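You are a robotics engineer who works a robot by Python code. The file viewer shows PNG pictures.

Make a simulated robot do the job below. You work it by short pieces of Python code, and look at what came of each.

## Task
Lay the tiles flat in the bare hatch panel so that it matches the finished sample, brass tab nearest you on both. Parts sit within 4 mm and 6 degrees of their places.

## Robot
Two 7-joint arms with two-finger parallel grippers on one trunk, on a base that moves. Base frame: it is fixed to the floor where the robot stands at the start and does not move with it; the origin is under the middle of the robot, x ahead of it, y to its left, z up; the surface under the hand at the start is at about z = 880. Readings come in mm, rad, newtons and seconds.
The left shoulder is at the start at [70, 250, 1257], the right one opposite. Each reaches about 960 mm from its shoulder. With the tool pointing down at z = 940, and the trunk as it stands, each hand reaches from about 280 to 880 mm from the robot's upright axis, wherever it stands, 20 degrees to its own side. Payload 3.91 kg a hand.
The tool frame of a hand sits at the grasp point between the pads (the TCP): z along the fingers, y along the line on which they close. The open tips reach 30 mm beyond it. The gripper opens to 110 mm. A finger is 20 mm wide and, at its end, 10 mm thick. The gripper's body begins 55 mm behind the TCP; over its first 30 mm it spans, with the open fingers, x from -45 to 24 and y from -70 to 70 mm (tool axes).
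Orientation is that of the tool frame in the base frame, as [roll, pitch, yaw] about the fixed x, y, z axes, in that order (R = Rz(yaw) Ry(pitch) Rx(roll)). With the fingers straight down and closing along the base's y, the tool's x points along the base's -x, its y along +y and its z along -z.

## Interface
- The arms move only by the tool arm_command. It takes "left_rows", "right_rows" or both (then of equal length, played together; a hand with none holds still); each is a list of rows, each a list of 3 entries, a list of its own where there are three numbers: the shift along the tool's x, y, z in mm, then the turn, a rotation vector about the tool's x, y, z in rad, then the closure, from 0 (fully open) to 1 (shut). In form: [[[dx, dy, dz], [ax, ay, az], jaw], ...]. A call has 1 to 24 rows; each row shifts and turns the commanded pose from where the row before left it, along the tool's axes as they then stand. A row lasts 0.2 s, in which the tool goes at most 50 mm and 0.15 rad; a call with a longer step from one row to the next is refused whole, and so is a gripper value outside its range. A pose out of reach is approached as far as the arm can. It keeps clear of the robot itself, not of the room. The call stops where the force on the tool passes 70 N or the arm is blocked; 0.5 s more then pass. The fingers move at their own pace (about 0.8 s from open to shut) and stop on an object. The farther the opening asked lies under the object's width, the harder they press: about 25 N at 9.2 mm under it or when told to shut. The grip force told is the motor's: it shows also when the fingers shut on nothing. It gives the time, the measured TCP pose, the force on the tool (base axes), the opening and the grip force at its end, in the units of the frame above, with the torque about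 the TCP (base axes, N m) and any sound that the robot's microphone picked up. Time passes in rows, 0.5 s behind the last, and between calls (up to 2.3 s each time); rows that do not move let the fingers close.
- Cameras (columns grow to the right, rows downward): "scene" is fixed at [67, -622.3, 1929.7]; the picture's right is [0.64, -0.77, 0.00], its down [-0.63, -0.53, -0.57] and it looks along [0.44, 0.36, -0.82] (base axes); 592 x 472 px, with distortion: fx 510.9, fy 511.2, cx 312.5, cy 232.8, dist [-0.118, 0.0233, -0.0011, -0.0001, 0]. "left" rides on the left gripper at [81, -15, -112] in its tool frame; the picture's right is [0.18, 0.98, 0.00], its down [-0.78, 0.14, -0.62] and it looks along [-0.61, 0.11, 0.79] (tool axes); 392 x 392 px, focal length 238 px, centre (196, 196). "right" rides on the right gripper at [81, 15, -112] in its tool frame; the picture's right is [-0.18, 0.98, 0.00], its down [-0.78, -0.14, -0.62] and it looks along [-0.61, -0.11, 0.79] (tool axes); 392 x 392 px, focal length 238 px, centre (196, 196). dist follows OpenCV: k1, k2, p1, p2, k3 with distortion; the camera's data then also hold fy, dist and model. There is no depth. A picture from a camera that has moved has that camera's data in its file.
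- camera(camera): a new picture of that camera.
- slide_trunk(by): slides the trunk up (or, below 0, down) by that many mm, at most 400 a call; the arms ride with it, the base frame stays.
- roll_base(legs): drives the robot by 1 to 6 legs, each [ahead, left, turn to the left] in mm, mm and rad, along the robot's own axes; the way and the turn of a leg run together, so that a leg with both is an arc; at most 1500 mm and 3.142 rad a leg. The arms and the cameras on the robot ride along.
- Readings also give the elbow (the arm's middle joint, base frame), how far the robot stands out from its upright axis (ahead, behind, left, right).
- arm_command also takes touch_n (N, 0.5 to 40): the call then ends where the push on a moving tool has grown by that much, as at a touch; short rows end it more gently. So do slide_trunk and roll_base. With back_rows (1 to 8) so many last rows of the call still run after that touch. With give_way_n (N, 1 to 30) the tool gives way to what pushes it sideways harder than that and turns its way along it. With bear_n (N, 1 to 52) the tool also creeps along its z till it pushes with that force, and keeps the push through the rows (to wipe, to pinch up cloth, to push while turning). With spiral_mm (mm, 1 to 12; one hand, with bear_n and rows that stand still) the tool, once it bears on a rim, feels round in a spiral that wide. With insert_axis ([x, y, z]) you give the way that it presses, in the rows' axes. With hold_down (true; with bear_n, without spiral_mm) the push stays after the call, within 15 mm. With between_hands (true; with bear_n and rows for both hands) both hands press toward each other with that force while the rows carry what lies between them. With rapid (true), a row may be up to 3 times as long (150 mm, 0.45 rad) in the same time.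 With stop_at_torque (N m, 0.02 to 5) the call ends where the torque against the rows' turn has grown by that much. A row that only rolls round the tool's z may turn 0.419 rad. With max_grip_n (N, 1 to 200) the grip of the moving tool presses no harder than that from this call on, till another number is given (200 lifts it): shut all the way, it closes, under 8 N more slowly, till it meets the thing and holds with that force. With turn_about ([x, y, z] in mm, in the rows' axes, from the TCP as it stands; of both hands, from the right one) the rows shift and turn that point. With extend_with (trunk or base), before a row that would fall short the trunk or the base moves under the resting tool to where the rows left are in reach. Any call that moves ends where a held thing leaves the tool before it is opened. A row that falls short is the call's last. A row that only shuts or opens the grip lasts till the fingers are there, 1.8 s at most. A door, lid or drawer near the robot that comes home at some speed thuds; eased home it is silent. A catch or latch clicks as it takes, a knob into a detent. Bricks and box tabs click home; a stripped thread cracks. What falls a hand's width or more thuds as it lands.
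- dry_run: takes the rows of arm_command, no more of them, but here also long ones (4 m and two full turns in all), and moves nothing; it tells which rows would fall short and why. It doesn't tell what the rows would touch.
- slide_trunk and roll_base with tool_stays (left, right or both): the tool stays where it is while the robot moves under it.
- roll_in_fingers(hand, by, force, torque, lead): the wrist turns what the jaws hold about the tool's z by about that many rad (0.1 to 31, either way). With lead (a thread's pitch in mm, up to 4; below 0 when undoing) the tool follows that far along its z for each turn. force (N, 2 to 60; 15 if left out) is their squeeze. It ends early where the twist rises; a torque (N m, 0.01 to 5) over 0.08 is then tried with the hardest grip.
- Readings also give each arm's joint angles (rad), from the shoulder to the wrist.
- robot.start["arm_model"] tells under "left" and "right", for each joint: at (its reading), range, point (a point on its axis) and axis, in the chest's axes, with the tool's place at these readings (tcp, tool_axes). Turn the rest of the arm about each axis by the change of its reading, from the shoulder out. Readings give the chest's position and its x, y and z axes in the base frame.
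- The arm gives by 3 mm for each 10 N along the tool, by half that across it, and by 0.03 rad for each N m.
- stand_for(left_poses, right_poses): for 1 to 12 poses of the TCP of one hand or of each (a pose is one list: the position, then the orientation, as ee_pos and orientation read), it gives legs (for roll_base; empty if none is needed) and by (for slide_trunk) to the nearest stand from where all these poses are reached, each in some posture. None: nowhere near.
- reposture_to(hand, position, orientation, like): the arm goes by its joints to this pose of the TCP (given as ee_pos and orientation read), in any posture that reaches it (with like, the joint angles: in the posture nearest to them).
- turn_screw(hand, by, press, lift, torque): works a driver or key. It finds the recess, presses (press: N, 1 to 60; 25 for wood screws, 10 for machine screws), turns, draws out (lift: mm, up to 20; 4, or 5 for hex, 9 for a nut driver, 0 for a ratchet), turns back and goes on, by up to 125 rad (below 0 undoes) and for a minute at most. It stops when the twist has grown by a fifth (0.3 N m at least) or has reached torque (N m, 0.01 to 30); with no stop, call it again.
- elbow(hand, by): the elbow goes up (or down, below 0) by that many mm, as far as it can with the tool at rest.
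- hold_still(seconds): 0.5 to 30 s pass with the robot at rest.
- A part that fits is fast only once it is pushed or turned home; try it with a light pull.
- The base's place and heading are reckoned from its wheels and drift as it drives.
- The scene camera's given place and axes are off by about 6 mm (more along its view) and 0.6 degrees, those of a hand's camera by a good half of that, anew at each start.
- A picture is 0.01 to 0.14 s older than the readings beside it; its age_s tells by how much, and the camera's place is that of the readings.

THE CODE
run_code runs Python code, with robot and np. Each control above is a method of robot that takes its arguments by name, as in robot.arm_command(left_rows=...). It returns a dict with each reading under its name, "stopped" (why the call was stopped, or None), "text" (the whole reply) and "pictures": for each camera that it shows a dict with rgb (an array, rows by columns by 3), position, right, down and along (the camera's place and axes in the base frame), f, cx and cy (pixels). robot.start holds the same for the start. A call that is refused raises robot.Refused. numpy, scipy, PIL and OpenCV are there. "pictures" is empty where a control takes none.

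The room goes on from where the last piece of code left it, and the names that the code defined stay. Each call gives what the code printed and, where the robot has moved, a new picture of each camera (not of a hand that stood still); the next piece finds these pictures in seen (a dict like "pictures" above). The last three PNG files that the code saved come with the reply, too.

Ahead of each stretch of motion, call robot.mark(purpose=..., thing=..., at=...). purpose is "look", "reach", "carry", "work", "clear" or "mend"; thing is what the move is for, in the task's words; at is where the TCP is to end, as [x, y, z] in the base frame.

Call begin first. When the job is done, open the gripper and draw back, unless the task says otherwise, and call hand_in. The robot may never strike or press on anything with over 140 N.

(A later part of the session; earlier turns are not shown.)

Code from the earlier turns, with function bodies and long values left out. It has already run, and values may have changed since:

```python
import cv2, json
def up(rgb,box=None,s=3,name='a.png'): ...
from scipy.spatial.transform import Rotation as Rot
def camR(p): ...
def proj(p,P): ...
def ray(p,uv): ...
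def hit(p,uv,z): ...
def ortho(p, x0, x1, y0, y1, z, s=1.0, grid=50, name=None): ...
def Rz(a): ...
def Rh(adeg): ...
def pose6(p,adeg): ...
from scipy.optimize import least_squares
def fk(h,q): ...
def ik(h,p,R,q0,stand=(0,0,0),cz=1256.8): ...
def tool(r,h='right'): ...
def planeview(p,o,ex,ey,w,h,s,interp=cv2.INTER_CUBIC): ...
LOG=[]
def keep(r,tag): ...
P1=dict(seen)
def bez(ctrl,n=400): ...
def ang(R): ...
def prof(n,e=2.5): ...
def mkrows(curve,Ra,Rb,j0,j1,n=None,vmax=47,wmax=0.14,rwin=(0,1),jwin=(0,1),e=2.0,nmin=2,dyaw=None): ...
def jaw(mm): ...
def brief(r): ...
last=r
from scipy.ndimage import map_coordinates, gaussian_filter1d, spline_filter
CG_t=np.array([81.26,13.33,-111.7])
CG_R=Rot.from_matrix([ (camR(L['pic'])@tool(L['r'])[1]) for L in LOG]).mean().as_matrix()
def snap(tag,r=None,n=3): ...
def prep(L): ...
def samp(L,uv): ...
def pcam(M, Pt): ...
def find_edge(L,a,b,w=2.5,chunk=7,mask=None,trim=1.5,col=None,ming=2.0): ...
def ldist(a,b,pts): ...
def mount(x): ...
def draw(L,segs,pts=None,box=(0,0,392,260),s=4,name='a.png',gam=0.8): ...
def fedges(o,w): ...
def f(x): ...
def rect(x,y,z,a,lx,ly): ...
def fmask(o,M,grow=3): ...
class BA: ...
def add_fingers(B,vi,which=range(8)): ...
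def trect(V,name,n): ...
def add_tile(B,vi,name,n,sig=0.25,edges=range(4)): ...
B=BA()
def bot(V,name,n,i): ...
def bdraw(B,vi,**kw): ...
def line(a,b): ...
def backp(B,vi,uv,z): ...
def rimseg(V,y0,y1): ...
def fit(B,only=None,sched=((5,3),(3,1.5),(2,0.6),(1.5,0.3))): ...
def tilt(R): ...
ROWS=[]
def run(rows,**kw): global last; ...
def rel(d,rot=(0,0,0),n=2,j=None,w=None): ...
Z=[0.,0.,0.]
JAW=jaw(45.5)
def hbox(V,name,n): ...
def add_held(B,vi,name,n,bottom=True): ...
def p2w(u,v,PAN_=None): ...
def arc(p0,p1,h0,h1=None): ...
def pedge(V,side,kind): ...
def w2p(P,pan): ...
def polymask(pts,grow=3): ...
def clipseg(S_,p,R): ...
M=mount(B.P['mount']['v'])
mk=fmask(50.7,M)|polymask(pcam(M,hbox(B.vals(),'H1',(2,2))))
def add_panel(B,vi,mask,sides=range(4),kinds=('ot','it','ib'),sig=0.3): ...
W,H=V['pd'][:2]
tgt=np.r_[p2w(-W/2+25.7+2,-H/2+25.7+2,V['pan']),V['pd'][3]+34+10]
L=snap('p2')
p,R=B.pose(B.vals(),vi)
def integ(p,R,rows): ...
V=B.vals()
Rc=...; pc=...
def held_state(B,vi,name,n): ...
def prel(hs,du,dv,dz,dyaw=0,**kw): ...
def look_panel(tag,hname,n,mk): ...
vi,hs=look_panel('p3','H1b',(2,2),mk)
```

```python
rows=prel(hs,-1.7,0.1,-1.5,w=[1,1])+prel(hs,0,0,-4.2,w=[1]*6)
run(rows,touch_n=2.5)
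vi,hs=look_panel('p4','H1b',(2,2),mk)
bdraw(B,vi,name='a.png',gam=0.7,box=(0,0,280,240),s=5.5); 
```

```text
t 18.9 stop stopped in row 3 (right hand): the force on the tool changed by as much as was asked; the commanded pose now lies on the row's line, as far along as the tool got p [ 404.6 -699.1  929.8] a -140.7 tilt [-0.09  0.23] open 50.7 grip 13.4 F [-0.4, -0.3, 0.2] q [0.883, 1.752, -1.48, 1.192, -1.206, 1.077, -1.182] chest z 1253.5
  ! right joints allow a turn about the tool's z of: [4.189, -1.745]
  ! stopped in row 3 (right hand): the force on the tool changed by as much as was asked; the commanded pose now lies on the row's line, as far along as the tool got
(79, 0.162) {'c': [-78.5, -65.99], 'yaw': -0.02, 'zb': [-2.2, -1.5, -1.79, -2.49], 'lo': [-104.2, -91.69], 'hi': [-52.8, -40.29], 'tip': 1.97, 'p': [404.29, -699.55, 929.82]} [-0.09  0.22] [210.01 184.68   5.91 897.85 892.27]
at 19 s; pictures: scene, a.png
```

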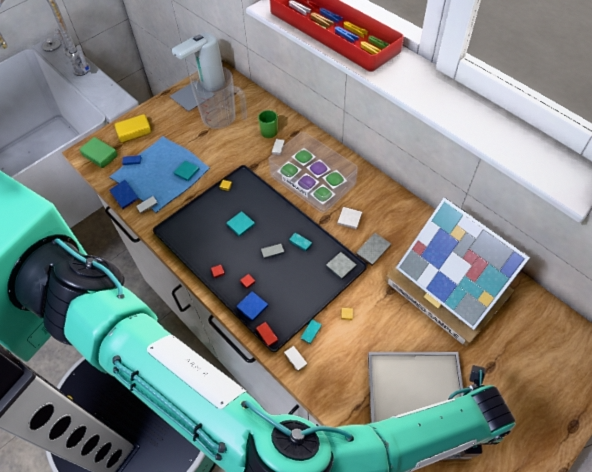

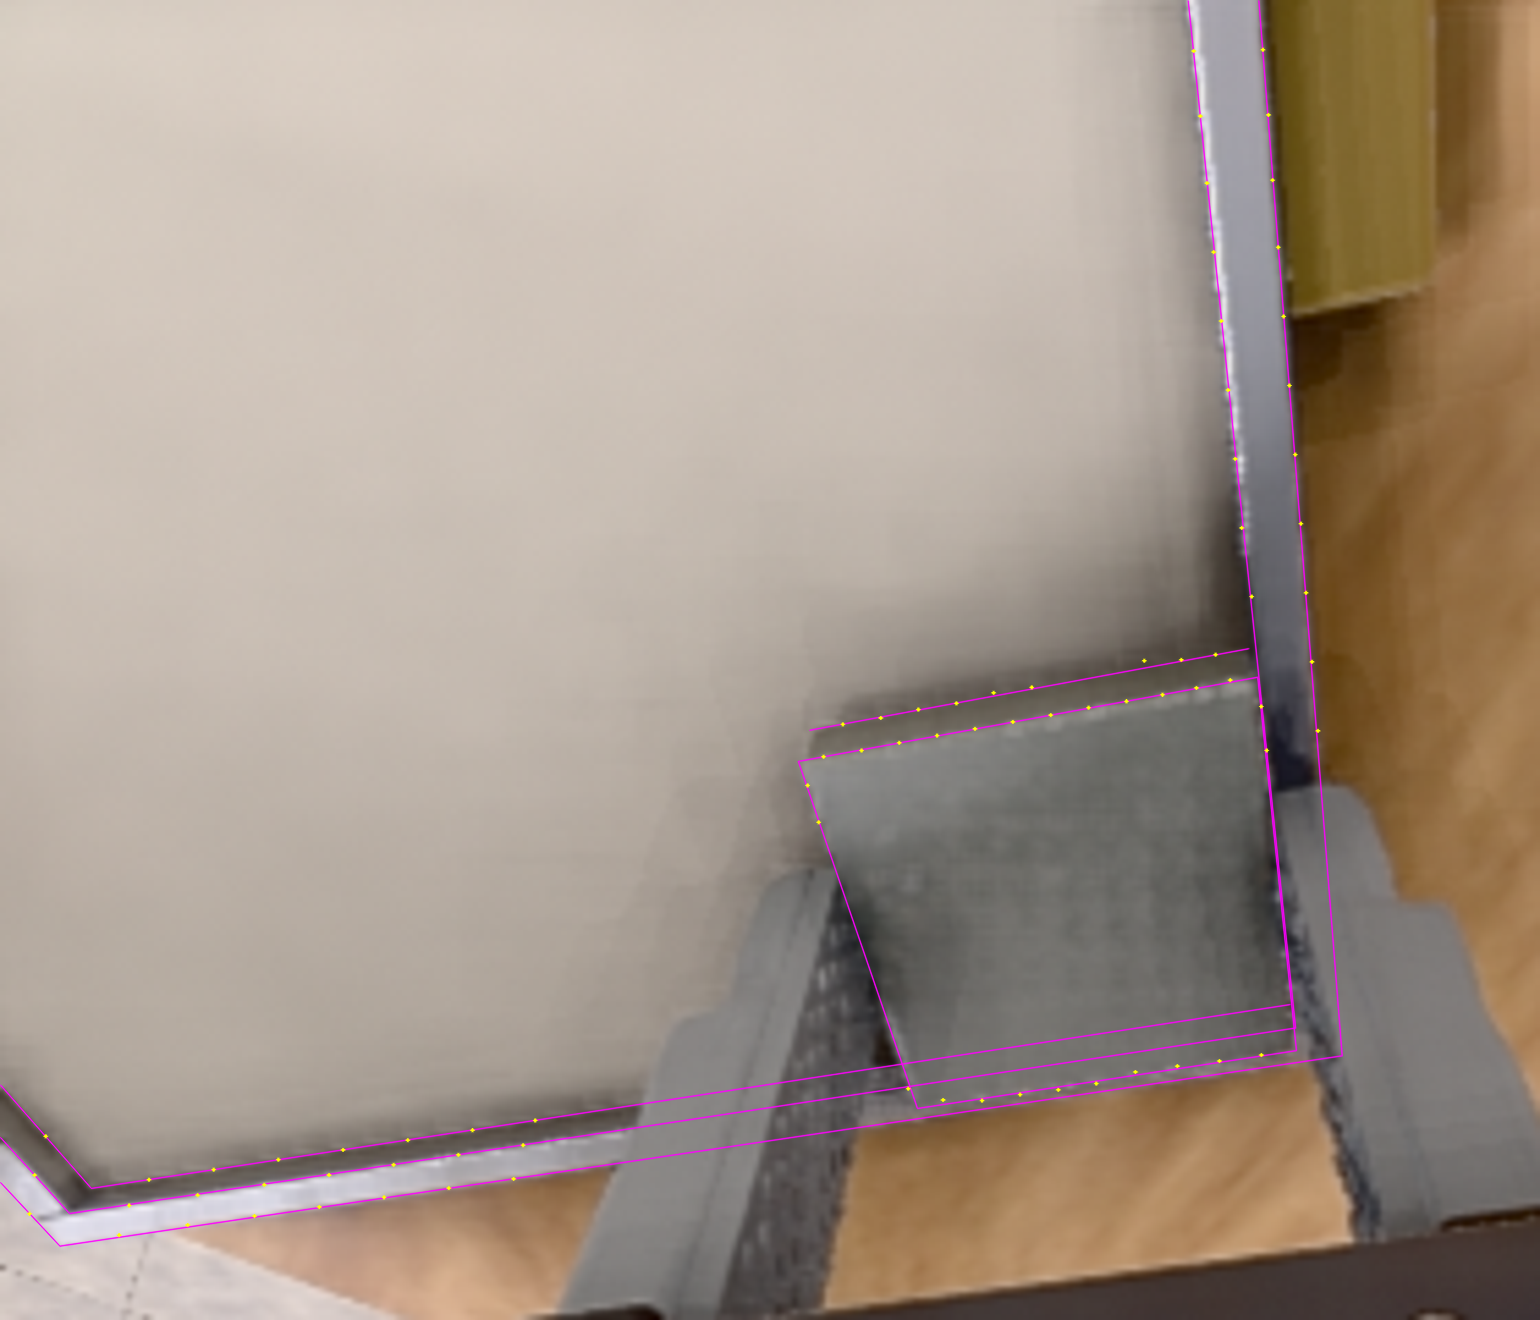

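```python
robot.mark(purpose='clear',thing='grey square tile',at=[404.3,-699.5,930.5])
JAW=jaw(58); run([[[0,0,-0.5],Z,JAW],[Z,Z,JAW]])
L=snap('r1'); vi=len(LOG)-1
up(L['pic']['rgb'],(120,90,290,230),8,'a.png');
```

```text
t 19.7 stop None p [ 403.  -700.   929.5] a -140.7 tilt [-0.09  0.23] open 57.9 grip 0.1 F [-0.3, -0.6, -0.4] q [0.883, 1.754, -1.478, 1.192, -1.206, 1.08, -1.182] chest z 1253.5
  ! right joints allow a turn about the tool's z of: [4.189, -1.745]
at 20 s; pictures: scene, right, a.png
```

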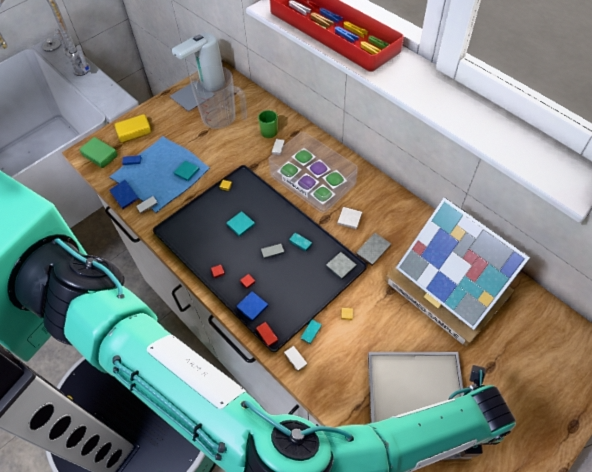

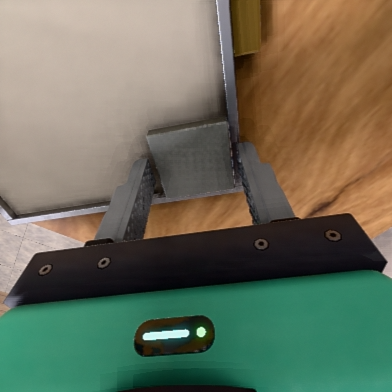

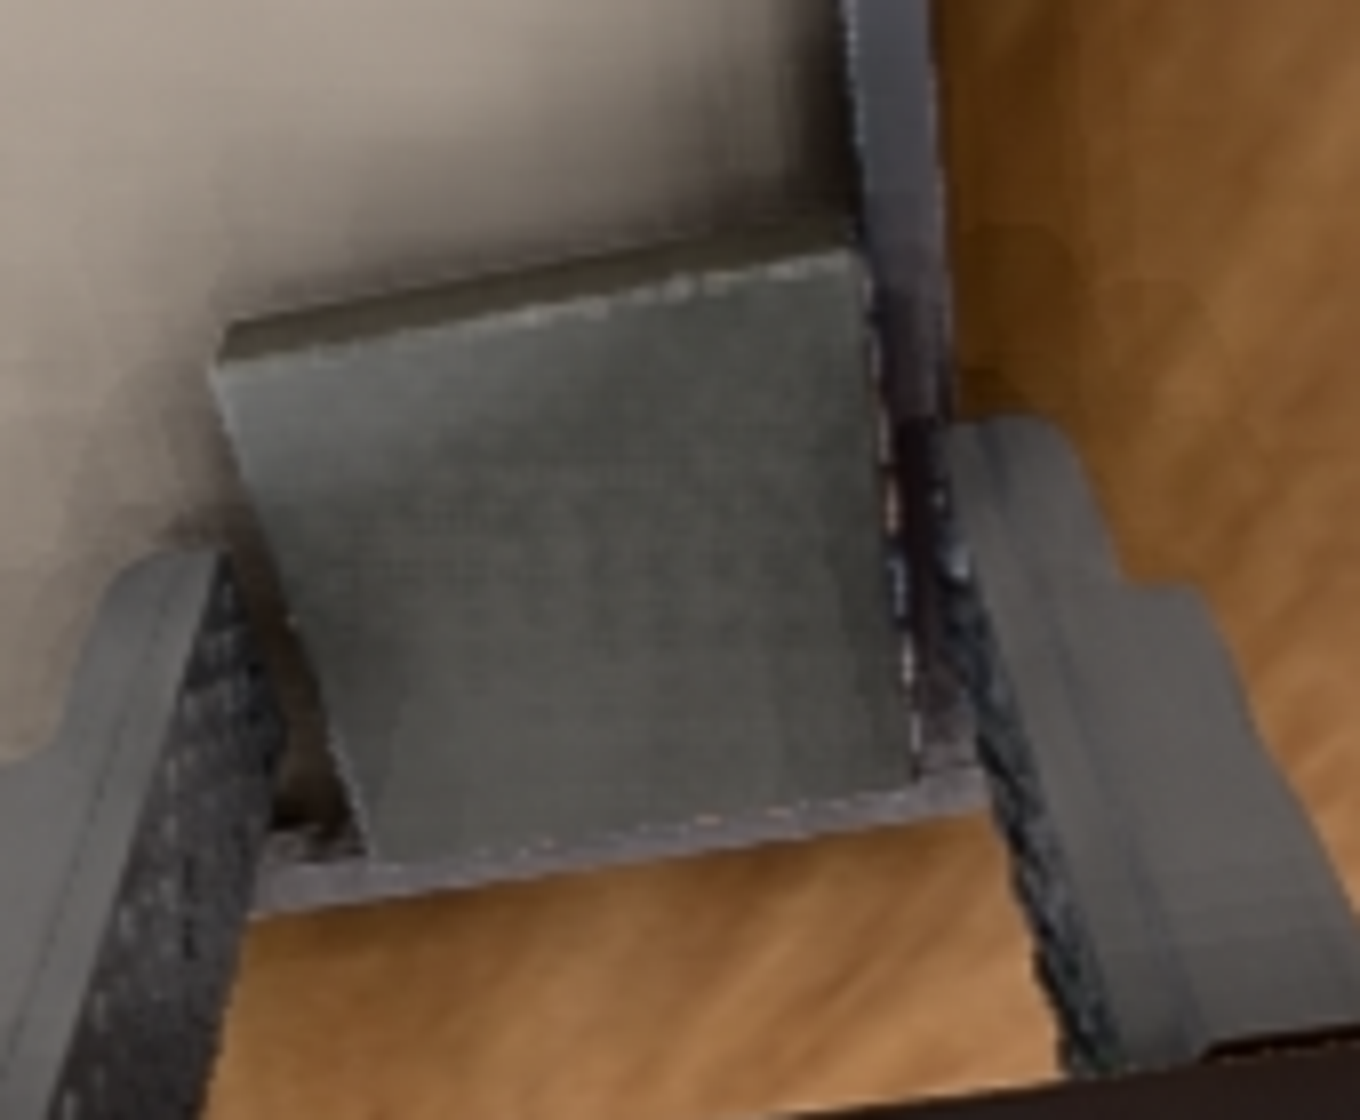

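```python
# layout: name -> (col,row,ncols,nrows)
LAY={'G22a':(0,0,2,2),'W12a':(2,0,1,2),'B22':(3,0,2,2),'T12a':(5,0,1,2),'G22b':(6,0,2,2),'R11a':(0,2,1,1),'B23':(1,2,2,3),'W22':(3,2,2,2),'T21':(5,2,2,1),'Y11a':(7,2,1,1),
'W12b':(0,3,1,2),'R12':(5,3,1,2),'T22a':(6,3,2,2),'R11b':(4,4,1,1),'G12':(3,4,1,2),'T22b':(0,5,2,2),'Y11b':(2,5,1,1),'W21':(2,6,2,1),'G32':(4,5,3,2),'B12':(7,5,1,2)}
g=np.zeros((8,7),int)
for c,r_,a,b in LAY.values(): g[c:c+a,r_:r_+b]+=1
print((g==1).all())
def nom(k): c,r_,a,b=LAY[k]; return np.array([(c+a/2-4)*26,(r_+b/2-3.5)*26])
def pbox(V,k,pn=None):
    d=V[pn or 'P_'+k]; c,r_,a,b=LAY[k]; pit,gap,th=V['dims']; uv=np.array([(c+a/2-4)*pit,(r_+b/2-3.5)*pit])+d[:2]
    xy=p2w(uv[0],uv[1],V['pan']); top=rect(xy[0],xy[1],V['pd'][3]+V['proud'][0],V['pan'][2]+d[2],a*pit-gap,b*pit-gap)
    return np.vstack([top,top-[0,0,th]])
B.par('proud',[2],[1.5]); B.par('P_G22a',[-0.8,-1,0],[2,2,1.5])
B.view(vi,sp=0.9,sr=0.003); mk2=fmask(58,M); mk3=mk2|polymask(pcam(M,hbox(B.vals(),'H1b',(2,2))+[0,0,1.5]),2)
add_panel(B,vi,mk3,kinds=('ot',)); fit(B,[vi],((4,3),(3,1)))
for e in B.E:
    if e.get('tag',(0,0))[1]=='ot': e['kw']['col']=None; e['kw']['w']=1.3
add_panel(B,vi,mk3,kinds=('it','ib'))
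for i in range(4): B.edge(vi,lambda V,i=i:pbox(V,'G22a')[[i,(i+1)%4]],['P_G22a','dims','pan','pd','proud'],ming=4,w=2,mask=mk2)
B.edge(vi,lambda V:pbox(V,'G22a')[[5,6]],['P_G22a','dims','pan','pd','proud'],ming=4,w=1.5,sig=0.5,mask=mk2)
fit(B,[vi],((2,1),(1.5,0.6),(1.3,0.3),(1.3,0.3)))
B.show(['mount','dims','pan','pd','proud','P_G22a','H1b']); V=B.vals(); p,R=B.pose(V,vi); print(p,(pbox(V,'G22a')[:4].mean(0)-p)@R)
bdraw(B,vi,name='a.png',gam=0.7,box=(120,90,290,230),s=8); 
```

```text
True
mount [ 3.2690e-01  2.4888e+00 -5.3300e-02  3.9000e-03  3.0000e-03 -2.2000e-03] +- [0.3041 0.2528 0.3902 0.0012 0.0018 0.0014]
dims [26.02  0.62  8.35] +- [0.14 0.21 0.13]
pan [ 423.4  -598.74   39.49] +- [0.7  0.46 0.13]
pd [209.76 184.     5.88 898.45 892.9 ] +- [0.77 1.01 0.06 0.95 0.98]
proud [2.69] +- [0.9]
P_G22a [-1.25 -1.05  0.07] +- [0.67 0.58 0.25]
H1b [ 0.05  0.08 25.64  0.41  0.51 -0.24] +- [0.26 0.08 0.43 0.32 0.23 0.16]
[ 403.94372131 -699.86357936  930.67579626] [-0.03654891  0.41573798 29.5433524 ]
at 20 s; pictures: a.png
```

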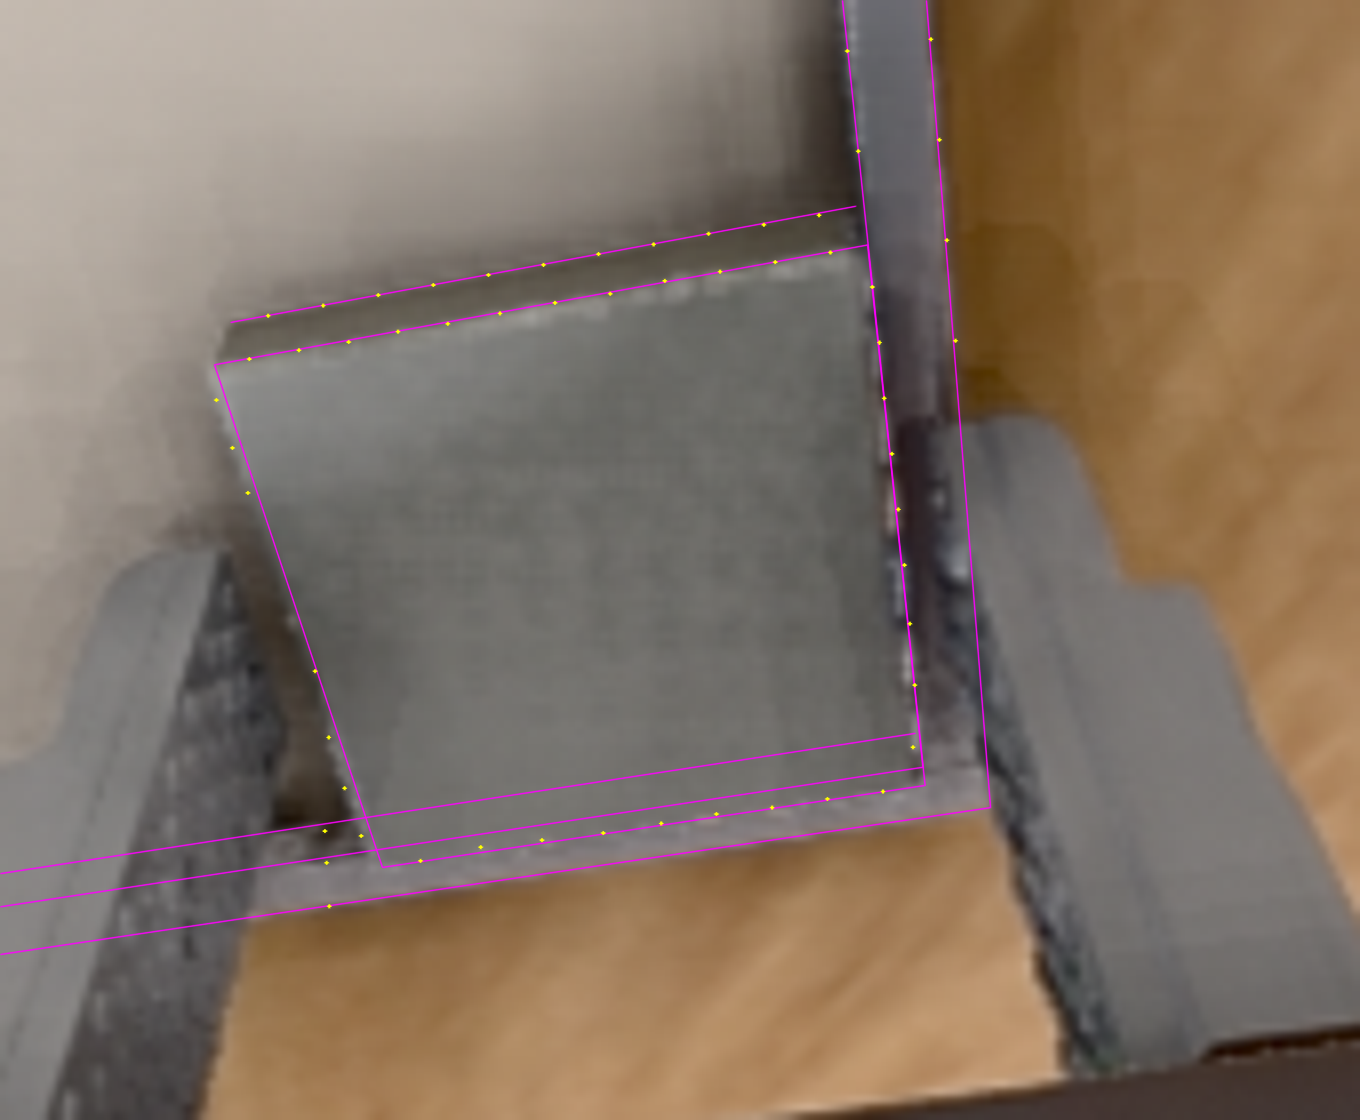

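```python
G={k:B.P[k]['v'].copy() for k in ('mount','dims','pan','pd','proud','ztab')}
PL={'G22a':B.P['P_G22a']['v'].copy()}
CUR={'p':B.pose(B.vals(),vi)[0],'R':B.pose(B.vals(),vi)[1]}
RC=Rc@Rot.from_rotvec(np.radians([0.1,0.05,0.05])).as_matrix()     # estimate of the commanded orientation
MINI=[]
def run(rows,**kw):
    global last,RC
    last=robot.arm_command(right_rows=rows,**kw); ROWS.append((rows,kw,len(LOG)))
    RC=integ(np.zeros(3),RC,rows)[1]
    p,R=tool(last); CUR['p'],CUR['R']=p,R
    res=Rot.from_matrix(RC.T@R).as_rotvec()
    if np.linalg.norm(res)<0.02: RC=RC@Rot.from_rotvec(0.08*res).as_matrix()
    print('t',last['time_s'],'p',p,'a',round(ang(R),2),'tilt',tilt(R),'open',last['right_opening'],'grip',last['right_grasp_force'],'F',last['right_ft_force'],'res',np.degrees(res).round(2))
    for l in last['text'].split('\n'):
        if not any(l.startswith(k) for k in ('time_s','left','right_','right joints allow','trunk','robot x','stands','chest')): print('  !',l)
    return last
def mini(vi):
    b=BA()
    for k,v in G.items(): b.par(k,v,1e-6)
    b.view(vi,sp=0.8,sr=0.002); return b
def grads(L):
    if 'gx' not in L:
        im=L['img'].astype(np.float32); L['gx']=cv2.Sobel(im,cv2.CV_32F,1,0,ksize=3)/8; L['gy']=cv2.Sobel(im,cv2.CV_32F,0,1,ksize=3)/8
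    return L['gx'],L['gy']
def score(b,V,edges,shifts,cap=25):
    """edge strength for each shift (n,3) of the edges, in their own frame"""
    tot=np.zeros(len(shifts)); M=mount(V['mount'])
    for e in edges:
        L=LOG[e['vi']]; gx,gy=grads(L); P=np.array(e['fn'](V),float); n=int(np.clip(np.linalg.norm(P[1]-P[0])/3,4,60))
        pts=P[0]+np.linspace(0.08,0.92,n)[:,None]*(P[1]-P[0]); Q=pts[None]+shifts[:,None]
        if e['frame']=='w': p,R=b.pose(V,e['vi']); Q=(Q-p)@R
        uv=pcam(M,Q); a,c=b.seg(V,e); d=(c-a)/np.linalg.norm(c-a); nr=np.array([-d[1],d[0]])
        u0=uv[len(shifts)//2]; ok=(u0.min(1)>5)&(u0.max(1)<387); mk=e['kw'].get('mask')
        if mk is not None: ii=np.clip(u0.astype(int),0,391); ok&=~mk[ii[:,1],ii[:,0]]
        if not ok.any(): continue
        gn=(gx*nr[0]+gy*nr[1]).astype(np.float32); col=e['kw'].get('col')
        gm=np.linalg.norm(gn,axis=2) if col is None else np.maximum(0,gn@(np.array(col,np.float32)/np.linalg.norm(col)))
        uv=uv[:,ok]; v=map_coordinates(gm,[uv[...,1]-0.5,uv[...,0]-0.5],order=1,mode='nearest')
        tot+=np.sqrt(np.minimum(v,cap)).sum(1)*np.linalg.norm(P[1]-P[0])/n*e.get('sw',1)
    return tot
def grid3(rx,ry,rz,st=0.5,sz=1.0):
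    return np.stack(np.meshgrid(np.arange(-rx,rx+.01,st),np.arange(-ry,ry+.01,st),np.arange(-rz,rz+.01,sz),indexing='ij'),-1).reshape(-1,3)
FINE=((2,1),(1.5,0.5),(1.3,0.3))
def size(n): return n*G['dims'][0]-G['dims'][1]
def look_pick(t,n,show='a.png',rng=6,sz=0.8):
    """t: x,y,top z,angle of the side that has n[0] cells"""
    L=snap('pick'); vi=len(LOG)-1; b=mini(vi); mk=fmask(last['right_opening'],mount(G['mount']),1)
    b.par('T',t,[6,6,sz,6]); V=b.vals(); cam=L['p']+L['R']@CG_t; c=trect(V,'T',n)
    for i in range(4):
        b.edge(vi,lambda V,i=i:trect(V,'T',n)[[i,(i+1)%4]],['T'],ming=4,mask=mk)
        d=c[(i+1)%4]-c[i]
        if (cam-c[i])[:2]@np.array([d[1],-d[0]])/np.linalg.norm(d)>35:
            b.edge(vi,lambda V,i=i:bot(V,'T',n,i),['T'],ming=3,mask=mk,w=1.5,sig=0.6,trim=3); b.E[-1]['sw']=0.6
    sh=grid3(rng,rng,0); best=(-1,)
    for dy in np.arange(-6,6.1,1.5):
        V2=dict(V); V2['T']=V['T']+[0,0,0,dy]; s=score(b,V2,b.E,sh); i=s.argmax()
        if s[i]>best[0]: best=(s[i],V2['T']+np.r_[sh[i],0])
    b.P['T']['v']=best[1]; fit(b,None,FINE); V=b.vals(); p,R=b.pose(V,vi); CUR['p'],CUR['R']=p,R
    rl=(V['T'][:3]-p)@R; da=(V['T'][3]-ang(R)+45)%90-45
    print('pick: tile',V['T'].round(2),'in tool',rl.round(2),'dyaw',round(da,2),'rms',b.rms(),'dv',V['v%d'%vi][:3].round(1))
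    if show: bdraw(b,vi,name=show,gam=0.7,box=(90,60,310,230),s=4.5)
    MINI.append(b); return dict(b=b,vi=vi,T=V['T'].copy(),rel=rl,da=da,R=R,p=p,n=n)
def grasp(pk,ny,depth=4.0,dx=0,squeeze=6,rot=True):
    global JAW
    d=pk['rel']+[dx,0,-(30-depth)]; rows=rel(d,rot=(0,0,-pk['da'] if rot else 0),w=[3,3,1.5]); JAW=jaw(size(ny)-squeeze)
    return run(rows+[[Z,Z,JAW]])
def add_held2(b,vi,n,h0,sig):
    b.par('H',h0,sig); mk=fmask(last['right_opening'],mount(G['mount']),1); e0=len(b.E)
    for i in range(4): b.edge(vi,lambda V,i=i:hbox(V,'H',n)[[i,(i+1)%4]],['H'],frame='t',ming=4,mask=mk,trim=2,sig=0.3)
    b.edge(vi,lambda V:hbox(V,'H',n)[[5,6]],['H'],frame='t',w=1.5,trim=2,sig=0.45,mask=mk,ming=3); return b.E[e0:]
def look_held(n,h0,show='b.png',sz=0.7):
    L=snap('held'); vi=len(LOG)-1; b=mini(vi); es=add_held2(b,vi,n,h0,[2,0.25,sz,0.4,0.8,0.3])
    sh=grid3(3,0,0,0.25); s=score(b,b.vals(),es,sh); b.P['H']['v'][:3]+=sh[s.argmax()]
    fit(b,None,FINE); H=b.P['H']['v'].copy(); print('held',H.round(2),'+-',b.sd('H')[[0,2]].round(2),b.rms())
    if show: bdraw(b,vi,name=show,gam=0.7,box=(120,90,290,230),s=5)
    MINI.append(b); return H
def occ():
    g=np.zeros((10,9),bool)
    for k in PL: c,r_,a,b_=LAY[k]; g[c+1:c+a+1,r_+1:r_+b_+1]=True
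    return g
def exposed(k):
    """(side, from, to) stretches of a laid tile that face bare floor"""
    c,r_,a,b_=LAY[k]; g=occ(); out=[]
    cells=[[(c+i,r_-1) for i in range(a)],[(c+a,r_+i) for i in range(b_)],[(c+a-1-i,r_+b_) for i in range(a)],[(c-1,r_+b_-1-i) for i in range(b_)]]
    for sd,cs in enumerate(cells):
        fr=[0<=x<8 and 0<=y<7 and not g[x+1,y+1] for x,y in cs]; i=0
        while i<len(cs):
            if fr[i]:
                j=i
                while j<len(cs) and fr[j]: j+=1
                out.append((sd,i/len(cs),j/len(cs))); i=j
            else: i+=1
    return out
def part(P,f0,f1): return np.array([P[0]+f0*(P[1]-P[0]),P[0]+f1*(P[1]-P[0])])
def tobj(b,V,vi,P): p,R=b.pose(V,vi); return pcam(mount(V['mount']),(P-p)@R)
def look_place(n=None,H=None,new=None,show='a.png',rng=3.5,box=(0,0,392,250),s=3.6,prior=None,sh_sig=None):
    L=snap('place'); vi=len(LOG)-1; b=mini(vi); M=mount(G['mount']); mk=fmask(last['right_opening'],M,2)
    for k,v in PL.items(): b.par('P_'+k,v,[0.9,0.9,0.8] if k==new else [0.3,0.3,0.3])
    if H is not None:
        add_held2(b,vi,n,H,sh_sig or [0.6,0.2,0.25,0.3,0.8,0.3]); mk=mk|polymask(pcam(M,hbox(b.vals(),'H',n)),3)
    V=b.vals(); p,R=b.pose(V,vi); cam=p+R@CG_t; e0=len(b.E); mt=mk.copy()
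    for k in PL:
        bx=pbox(V,k)
        if (((bx-cam)@(R@CG_R[2]))>30).all(): mt|=polymask(tobj(b,V,vi,bx),4)
        for sd,f0,f1 in exposed(k):
            idx=[sd,(sd+1)%4]; d=bx[idx[1]]-bx[idx[0]]; out=(cam-bx[sd])[:2]@np.array([d[1],-d[0]])/np.linalg.norm(d)
            b.edge(vi,lambda V,k=k,idx=idx,f0=f0,f1=f1:part(pbox(V,k)[idx],f0,f1),['P_'+k,'pan','pd','proud'],ming=4,mask=mk,sig=0.3 if not 8<out<35 else 0.6,trim=2.5,chunk=9,w=2)
            if out>40:
                b.edge(vi,lambda V,k=k,idx=idx,f0=f0,f1=f1:part(pbox(V,k)[4:][idx],f0,f1),['P_'+k,'pan','pd','proud'],ming=3,mask=mk,sig=0.6,trim=4,chunk=9,w=1.5); b.E[-1]['sw']=0.5
    e1=len(b.E); add_panel(b,vi,mk,kinds=('ot',)); e2=len(b.E); add_panel(b,vi,mt,kinds=('it','ib'))
    sh=grid3(rng,rng,2,0.5,1.0); sc_=score(b,V,b.E[e0:],sh); sc_=sc_/sc_.max()-0.0012*(sh**2).sum(1); b.P['v%d'%vi]['v'][:3]=-sh[sc_.argmax()]
    for e in b.E[e1:e2]: e['kw']['col']=None; e['kw']['w']=1.5
    fit(b,None,FINE); V=b.vals(); p,R=b.pose(V,vi); CUR['p'],CUR['R']=p,R
    out=dict(b=b,vi=vi,p=p,R=R,tip=(p+R@[0,0,30])[2]-G['pd'][3]-G['proud'][0])
    msg='place: rms %s dv %s tip over tiles %.2f'%(b.rms(),V['v%d'%vi][:3].round(1),out['tip'])
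    moved={k:(V['P_'+k]-PL[k]).round(1).tolist() for k in PL if np.abs(V['P_'+k]-PL[k]).max()>0.3}
    for k in PL: PL[k]=V['P_'+k].copy() if k==new else (PL[k]+V['P_'+k])/2
    if H is not None:
        hs=held_state(b,vi,'H',n); out.update(c=hs['c'],yaw=hs['yaw'],zb=hs['zb']-G['proud'][0],H=V['H'].copy())
        msg+='\n  H %s off %s yaw %.2f bottom over tiles %s gaps(-v,+u,+v,-u) %s'%(V['H'].round(2),(hs['c']-nom(TGT)).round(2),hs['yaw'],out['zb'].round(1),gaps(TGT,np.r_[hs['c']-nom(TGT),hs['yaw']]).round(2))
    if new: msg+='\n  laid %s %s gaps %s'%(new,PL[new].round(2),gaps(new,PL[new]).round(2))
    print(msg,'changes',moved)
    if show: bdraw(b,vi,name=show,gam=0.7,box=box,s=s)
    MINI.append(b); return out
def corners(k,d): c,r_,a,b_=LAY[k]; u=np.array([(c+a/2-4),(r_+b_/2-3.5)])*26+d[:2]; return rect(u[0],u[1],0,d[2],size(a),size(b_))[:,:2]
def gaps(k,d):
    """free room of tile k at offset d toward -v,+u,+v,-u, to laid tiles and rim"""
    A=corners(k,d); W,H=G['pd'][:2]; g=np.array([A[:,1].min()+H/2,W/2-A[:,0].max(),H/2-A[:,1].max(),A[:,0].min()+W/2]); c,r_,a,b_=LAY[k]
    def at(C,sd,ax,x):
        P,Q=C[sd],C[(sd+1)%4]; return P[1-ax]+(x-P[ax])/(Q[ax]-P[ax])*(Q[1-ax]-P[1-ax])
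    for k2,d2 in PL.items():
        if k2==k: continue
        c2,r2,a2,b2=LAY[k2]; C=corners(k2,d2)
        for sd,ax,sg,cond in ((0,0,1,r2+b2<=r_),(1,1,-1,c2>=c+a),(2,0,-1,r2>=r_+b_),(3,1,1,c2+a2<=c)):
            lo=max(A[:,ax].min(),C[:,ax].min()); hi=min(A[:,ax].max(),C[:,ax].max())
            if cond and hi-lo>5: g[sd]=min(g[sd],*[sg*(at(A,sd,ax,x)-at(C,(sd+2)%4,ax,x)) for x in (lo,hi)])
    return g
def approach(thing,t,ny,a,h0=45,h1=45,hover=12,extra=10,dry=True,via=None,off=(0,0)):
    global JAW
    tgt=np.array([t[0]+off[0],t[1]+off[1],t[2]+30+hover]); j1=jaw(size(ny)+extra); a0=ang(RC); a0=a0-360 if a0>60 else a0
    rows=mkrows(via(CUR['p'],tgt) if via else arc(CUR['p'],tgt,h0,h1),RC,Rh(a),JAW,j1,rwin=(0.1,0.9),jwin=(0.2,0.7),dyaw=a-a0,vmax=VM)
    return send(rows,j1,'reach',thing,tgt-[0,0,hover+4])
VM=49
def send(rows,j1,purpose,thing,at):
    global JAW
    kw={}
    if len(rows)>24: raise RuntimeError('too long %d'%len(rows))
    if max(np.linalg.norm(r[0]) for r in rows)>50: kw['rapid']=True
    d=robot.dry_run(right_rows=rows)
    if 'every row' not in d['text']: raise RuntimeError(d['text'])
    robot.mark(purpose=purpose,thing=thing,at=[round(float(v),1) for v in at]); print(len(rows),'rows'); r=run(rows,**kw); JAW=j1; return r
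def carry(thing,k,H,off,h0=70,h1=50,hover=7,via=None,a=None):
    global TGT
    TGT=k; a=G['pan'][2]-180 if a is None else a; R1=Rh(a); uv=nom(k)+off; a0=ang(RC); a0=a0-360 if a0>60 else a0
    tgt=np.r_[p2w(uv[0],uv[1],G['pan']),G['pd'][3]+G['proud'][0]+hover+8.2]-R1@H[:3]
    rows=mkrows(via(CUR['p'],tgt) if via else arc(CUR['p'],tgt,h0,h1),RC,R1,JAW,JAW,rwin=(0.1,0.9),dyaw=a-a0,vmax=VM)
    return send(rows,JAW,'carry',thing,tgt-[0,0,hover+3.5])
def prel(hs,du,dv,dz,dyaw=0,**kw):
    a=np.radians(G['pan'][2]); d=np.array([du*np.cos(a)-dv*np.sin(a),du*np.sin(a)+dv*np.cos(a),dz])
    return rel(hs['R'].T@d,rot=(0,0,-dyaw),**kw)
def release(thing,k,st,ny,up_=0.0,pre=[],**kw):
    global JAW
    robot.mark(purpose='clear',thing=thing,at=[round(float(v),1) for v in st['p']])
    JAW=jaw(size(ny)+6); run(pre+[[[0,0,-up_],Z,JAW]]+([[Z,Z,JAW]] if up_ else []))
    PL[k]=np.r_[st['c']-nom(k),st['yaw']]; return look_place(new=k,**kw)
TGT='G22a'
st=look_place(new='G22a')
SRC={'W12a':(392,231,889.5,-13),'W12b':(772,108,888.4,25),'W21':(336,-340,888.4,79),'B22':(367,-183,891.3,0),'T12a':(406,-325,888.4,11),'G22b':(581.5,-272,891.3,-4),'R11a':(406.7,-129.5,891.3,-7.5),'R11b':(379.6,-56.9,891.3,-26),
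'B23':(376,311,889.5,80),'W22':(705,-200,888.4,21),'T21':(570.2,-153.2,891.3,94.6),'Y11a':(492,-358,888.4,38),'Y11b':(574,118,891.3,22),'R12':(337,-255,891.3,76),'T22a':(514.3,-0.1,891.3,-4.8),'T22b':(541,241,889.5,9),'G12':(506,-118.5,891.3,-31.7),'G32':(671,-302,888.4,0),'B12':(467,392,889.5,-50)}
```

```text
place: rms (75, 0.127) dv [ 0.5  0.4 -0.2] tip over tiles -0.45
  laid G22a [-1.23 -0.41  0.16] gaps [ 8.1000e-01  1.5833e+02  1.3163e+02 -1.2000e-01] changes {'G22a': [0.0, 0.6, 0.1]}
at 20 s; pictures: a.png
```

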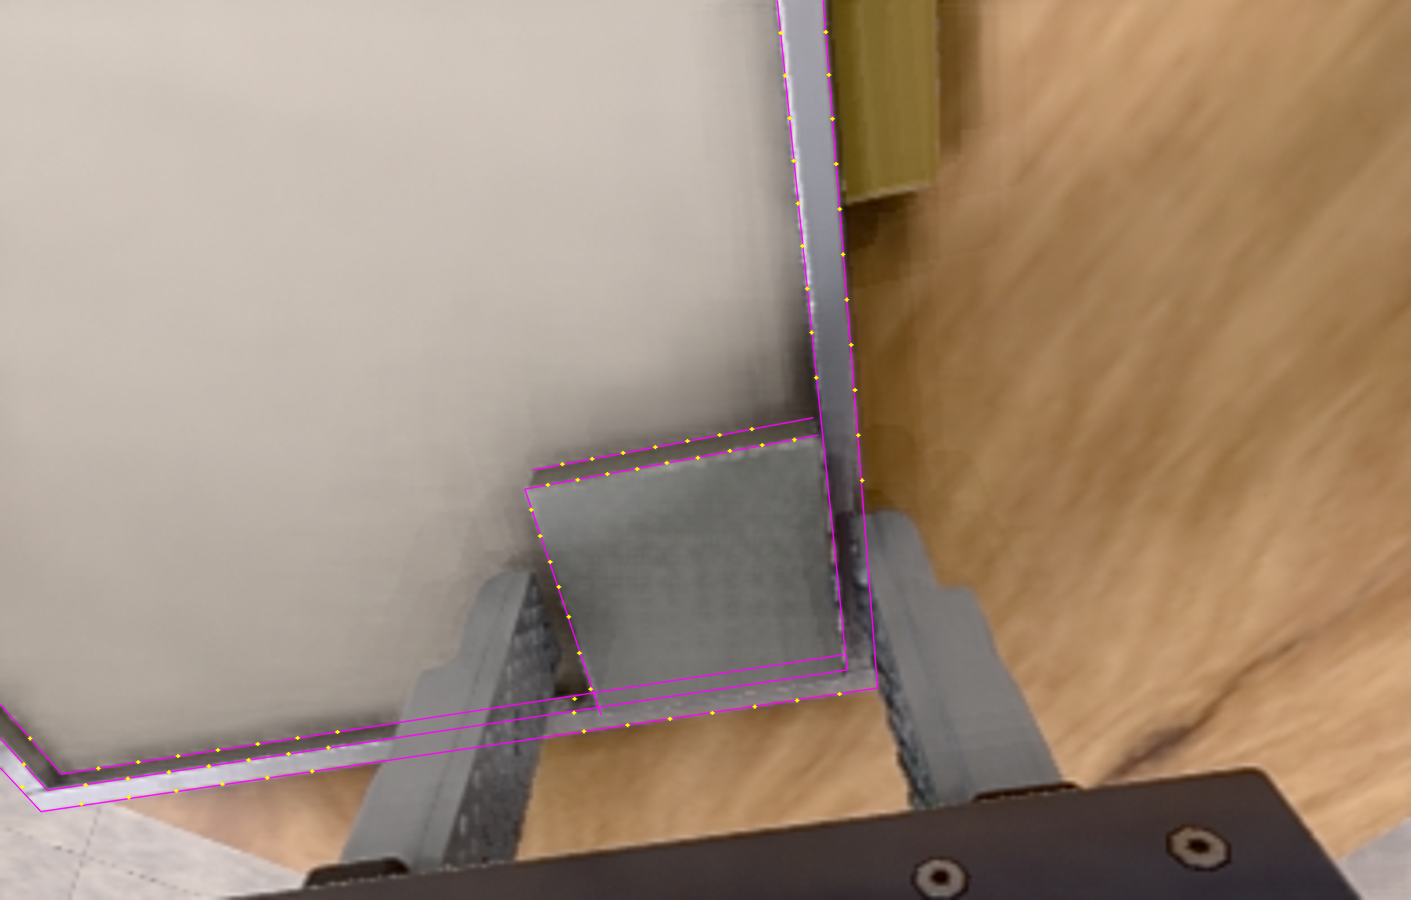

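```python
np.set_printoptions(suppress=True)
def bow(h0,h1,dx):
    def f(p0,p1):
        z=np.array([0,0,1.]); m=(p0+p1)/2+[dx,0,(h0+h1)/2]
        return bez([p0,p0+z*h0*0.5,p0+z*h0,m,p1+z*h1,p1+z*h1*0.5,p1])
    return f
t=SRC['W12a']; approach('white oblong tile',t,2,-103,via=bow(70,70,150),hover=14)
pk=look_pick((t[0],t[1],t[2],-103),(1,2),sz=1.5,rng=8)
```

```text
22 rows
t 25.2 p [390.2 232.8 933.6] a -103.05 tilt [ 0.21 -0.29] open 60.6 grip 0.1 F [0.6, -0.1, -0.2] res [ 0.21 -0.29  0.05]
pick: tile [ 397.35  230.26  889.81 -111.97] in tool [-0.61  6.41 43.95] dyaw -8.9 rms (31, 0.428) dv [-0.1  0.  -0.1]
at 25 s; pictures: scene, right, a.png
```

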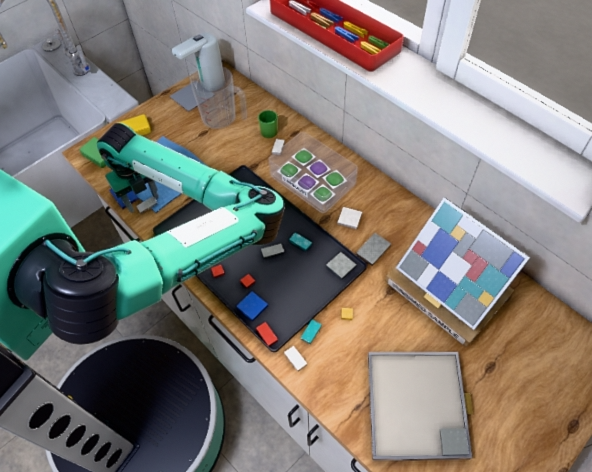

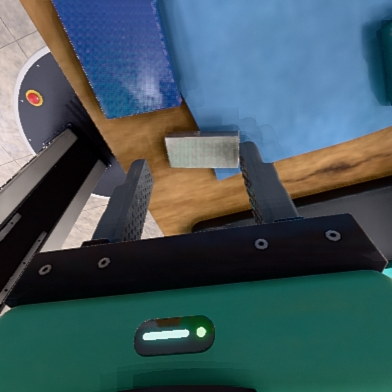

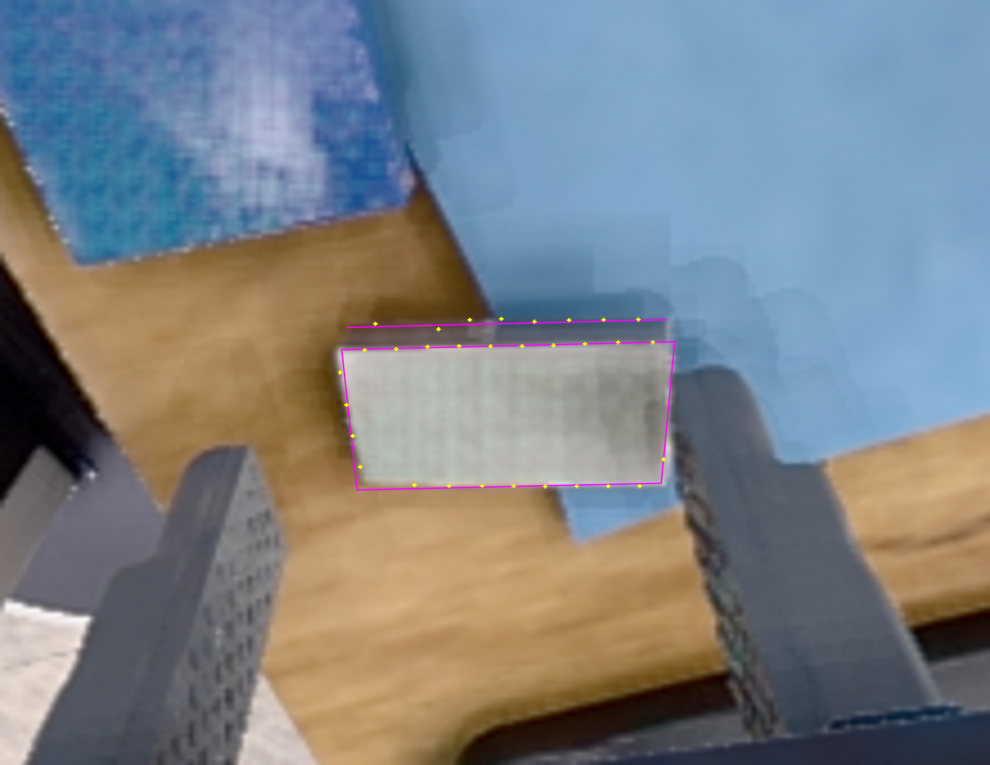

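```python
def tilt_fit(pk,show='a.png',sz=2):
    vi=pk['vi']; b=mini(vi); n=pk['n']
    add_held2(b,vi,n,np.r_[pk['rel'],0,0,-pk['da']],[3,3,sz,2,2,3]); fit(b,None,((2.5,1.5),)+FINE); H=b.P['H']['v']; print(H.round(2),b.sd('H').round(2),b.rms())
    if show: bdraw(b,vi,name=show,gam=0.7,box=(130,100,280,200),s=9)
    return H
Hh=tilt_fit(pk)
```

```text
[-0.42  6.16 43.87 -1.67  0.77  8.52] [0.44 0.26 0.9  1.65 0.96 0.88] (34, 0.363)
at 25 s; pictures: a.png
```

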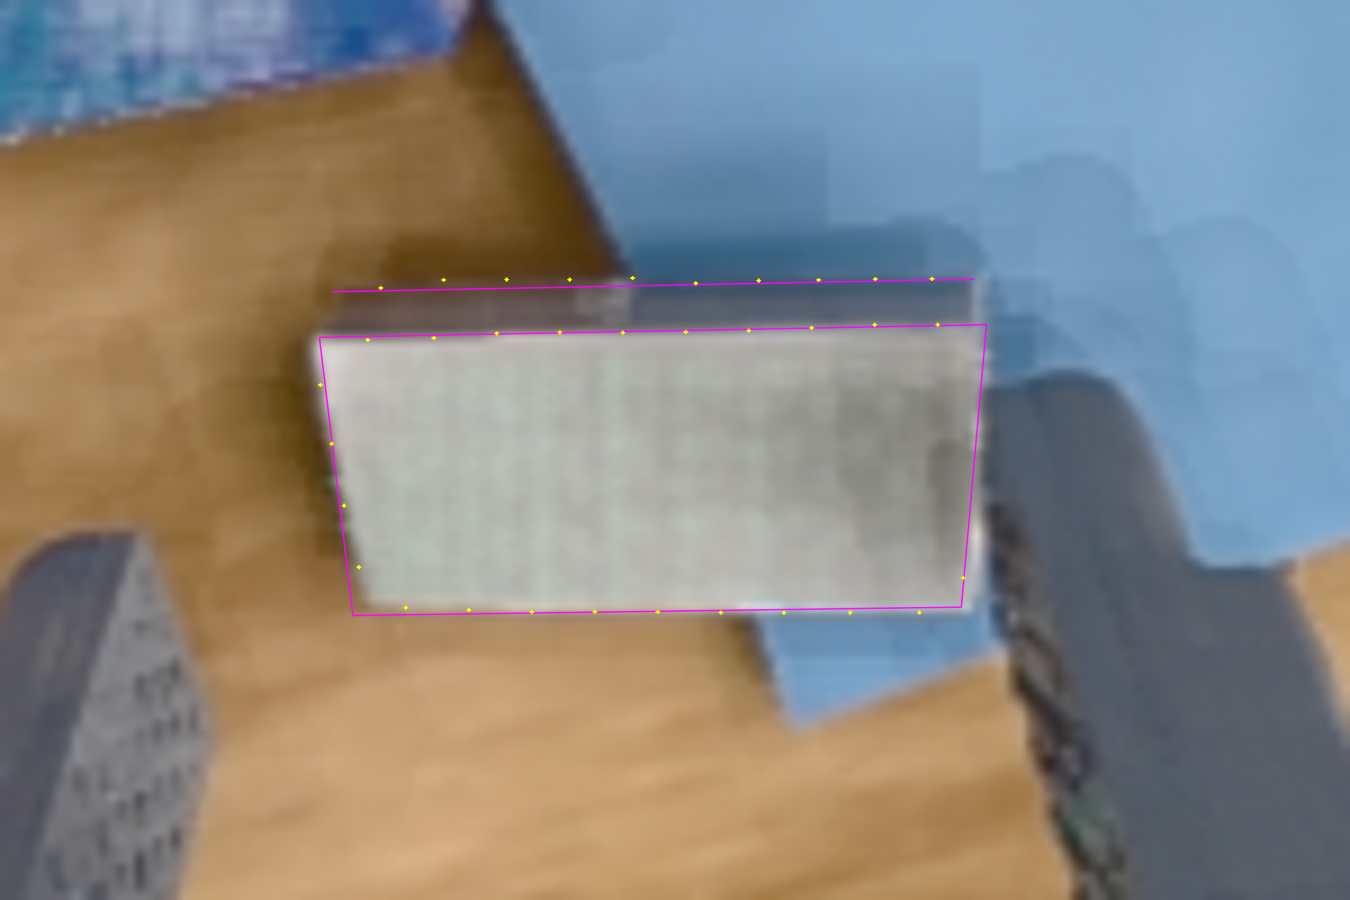

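```python
M=mount(G['mount'])
cs=np.array([[366,607],[312,339],[988,324],[973,613]])/9+[130,100]
def cornerfit(cs,n,x0):
    def f(x): return (pcam(M,hbox({'H':x,'dims':G['dims']},'H',n)[:4])-cs).ravel()
    s=least_squares(f,x0); print(s.x.round(2),s.fun.round(2)); return s.x
x=cornerfit(cs,(1,2),Hh)
b=mini(pk['vi']); add_held2(b,pk['vi'],(1,2),x,[3,3,3,10,10,5]); 
for e in b.E: e['kw']['mask']=None
fit(b,None,FINE); Hh=b.P['H']['v']; print(Hh.round(2),b.sd('H').round(2),b.rms())
bdraw(b,pk['vi'],name='a.png',gam=0.7,box=(130,100,280,200),s=9)
print((hbox(b.vals(),'H',(1,2))@pk['R'].T+pk['p']).round(1))
up(LOG[pk['vi']]['pic']['rgb'],(0,0,392,250),3.8,'b.png');
up(seen['scene']['rgb'] if False else P1['scene']['rgb'],(90,125,220,225),10,'c.png');
```

```text
[ 0.8   6.26 41.6  -8.17  2.54  5.56] [-0.19  0.17  0.12 -0.2  -0.22  0.25  0.3  -0.22]
[ 1.47  6.33 40.11 -9.86  2.53  4.39] [0.38 0.1  0.71 1.19 0.73 0.63] (37, 0.173)
[[369.8 227.9 888.8]
 [377.4 252.1 889.9]
 [425.7 236.7 898.5]
 [418.1 212.5 897.3]
 [371.3 227.9 880.5]
 [378.8 252.1 881.7]
 [427.1 236.7 890.3]
 [419.6 212.5 889.1]]
at 25 s; pictures: a.png, b.png, c.png
```

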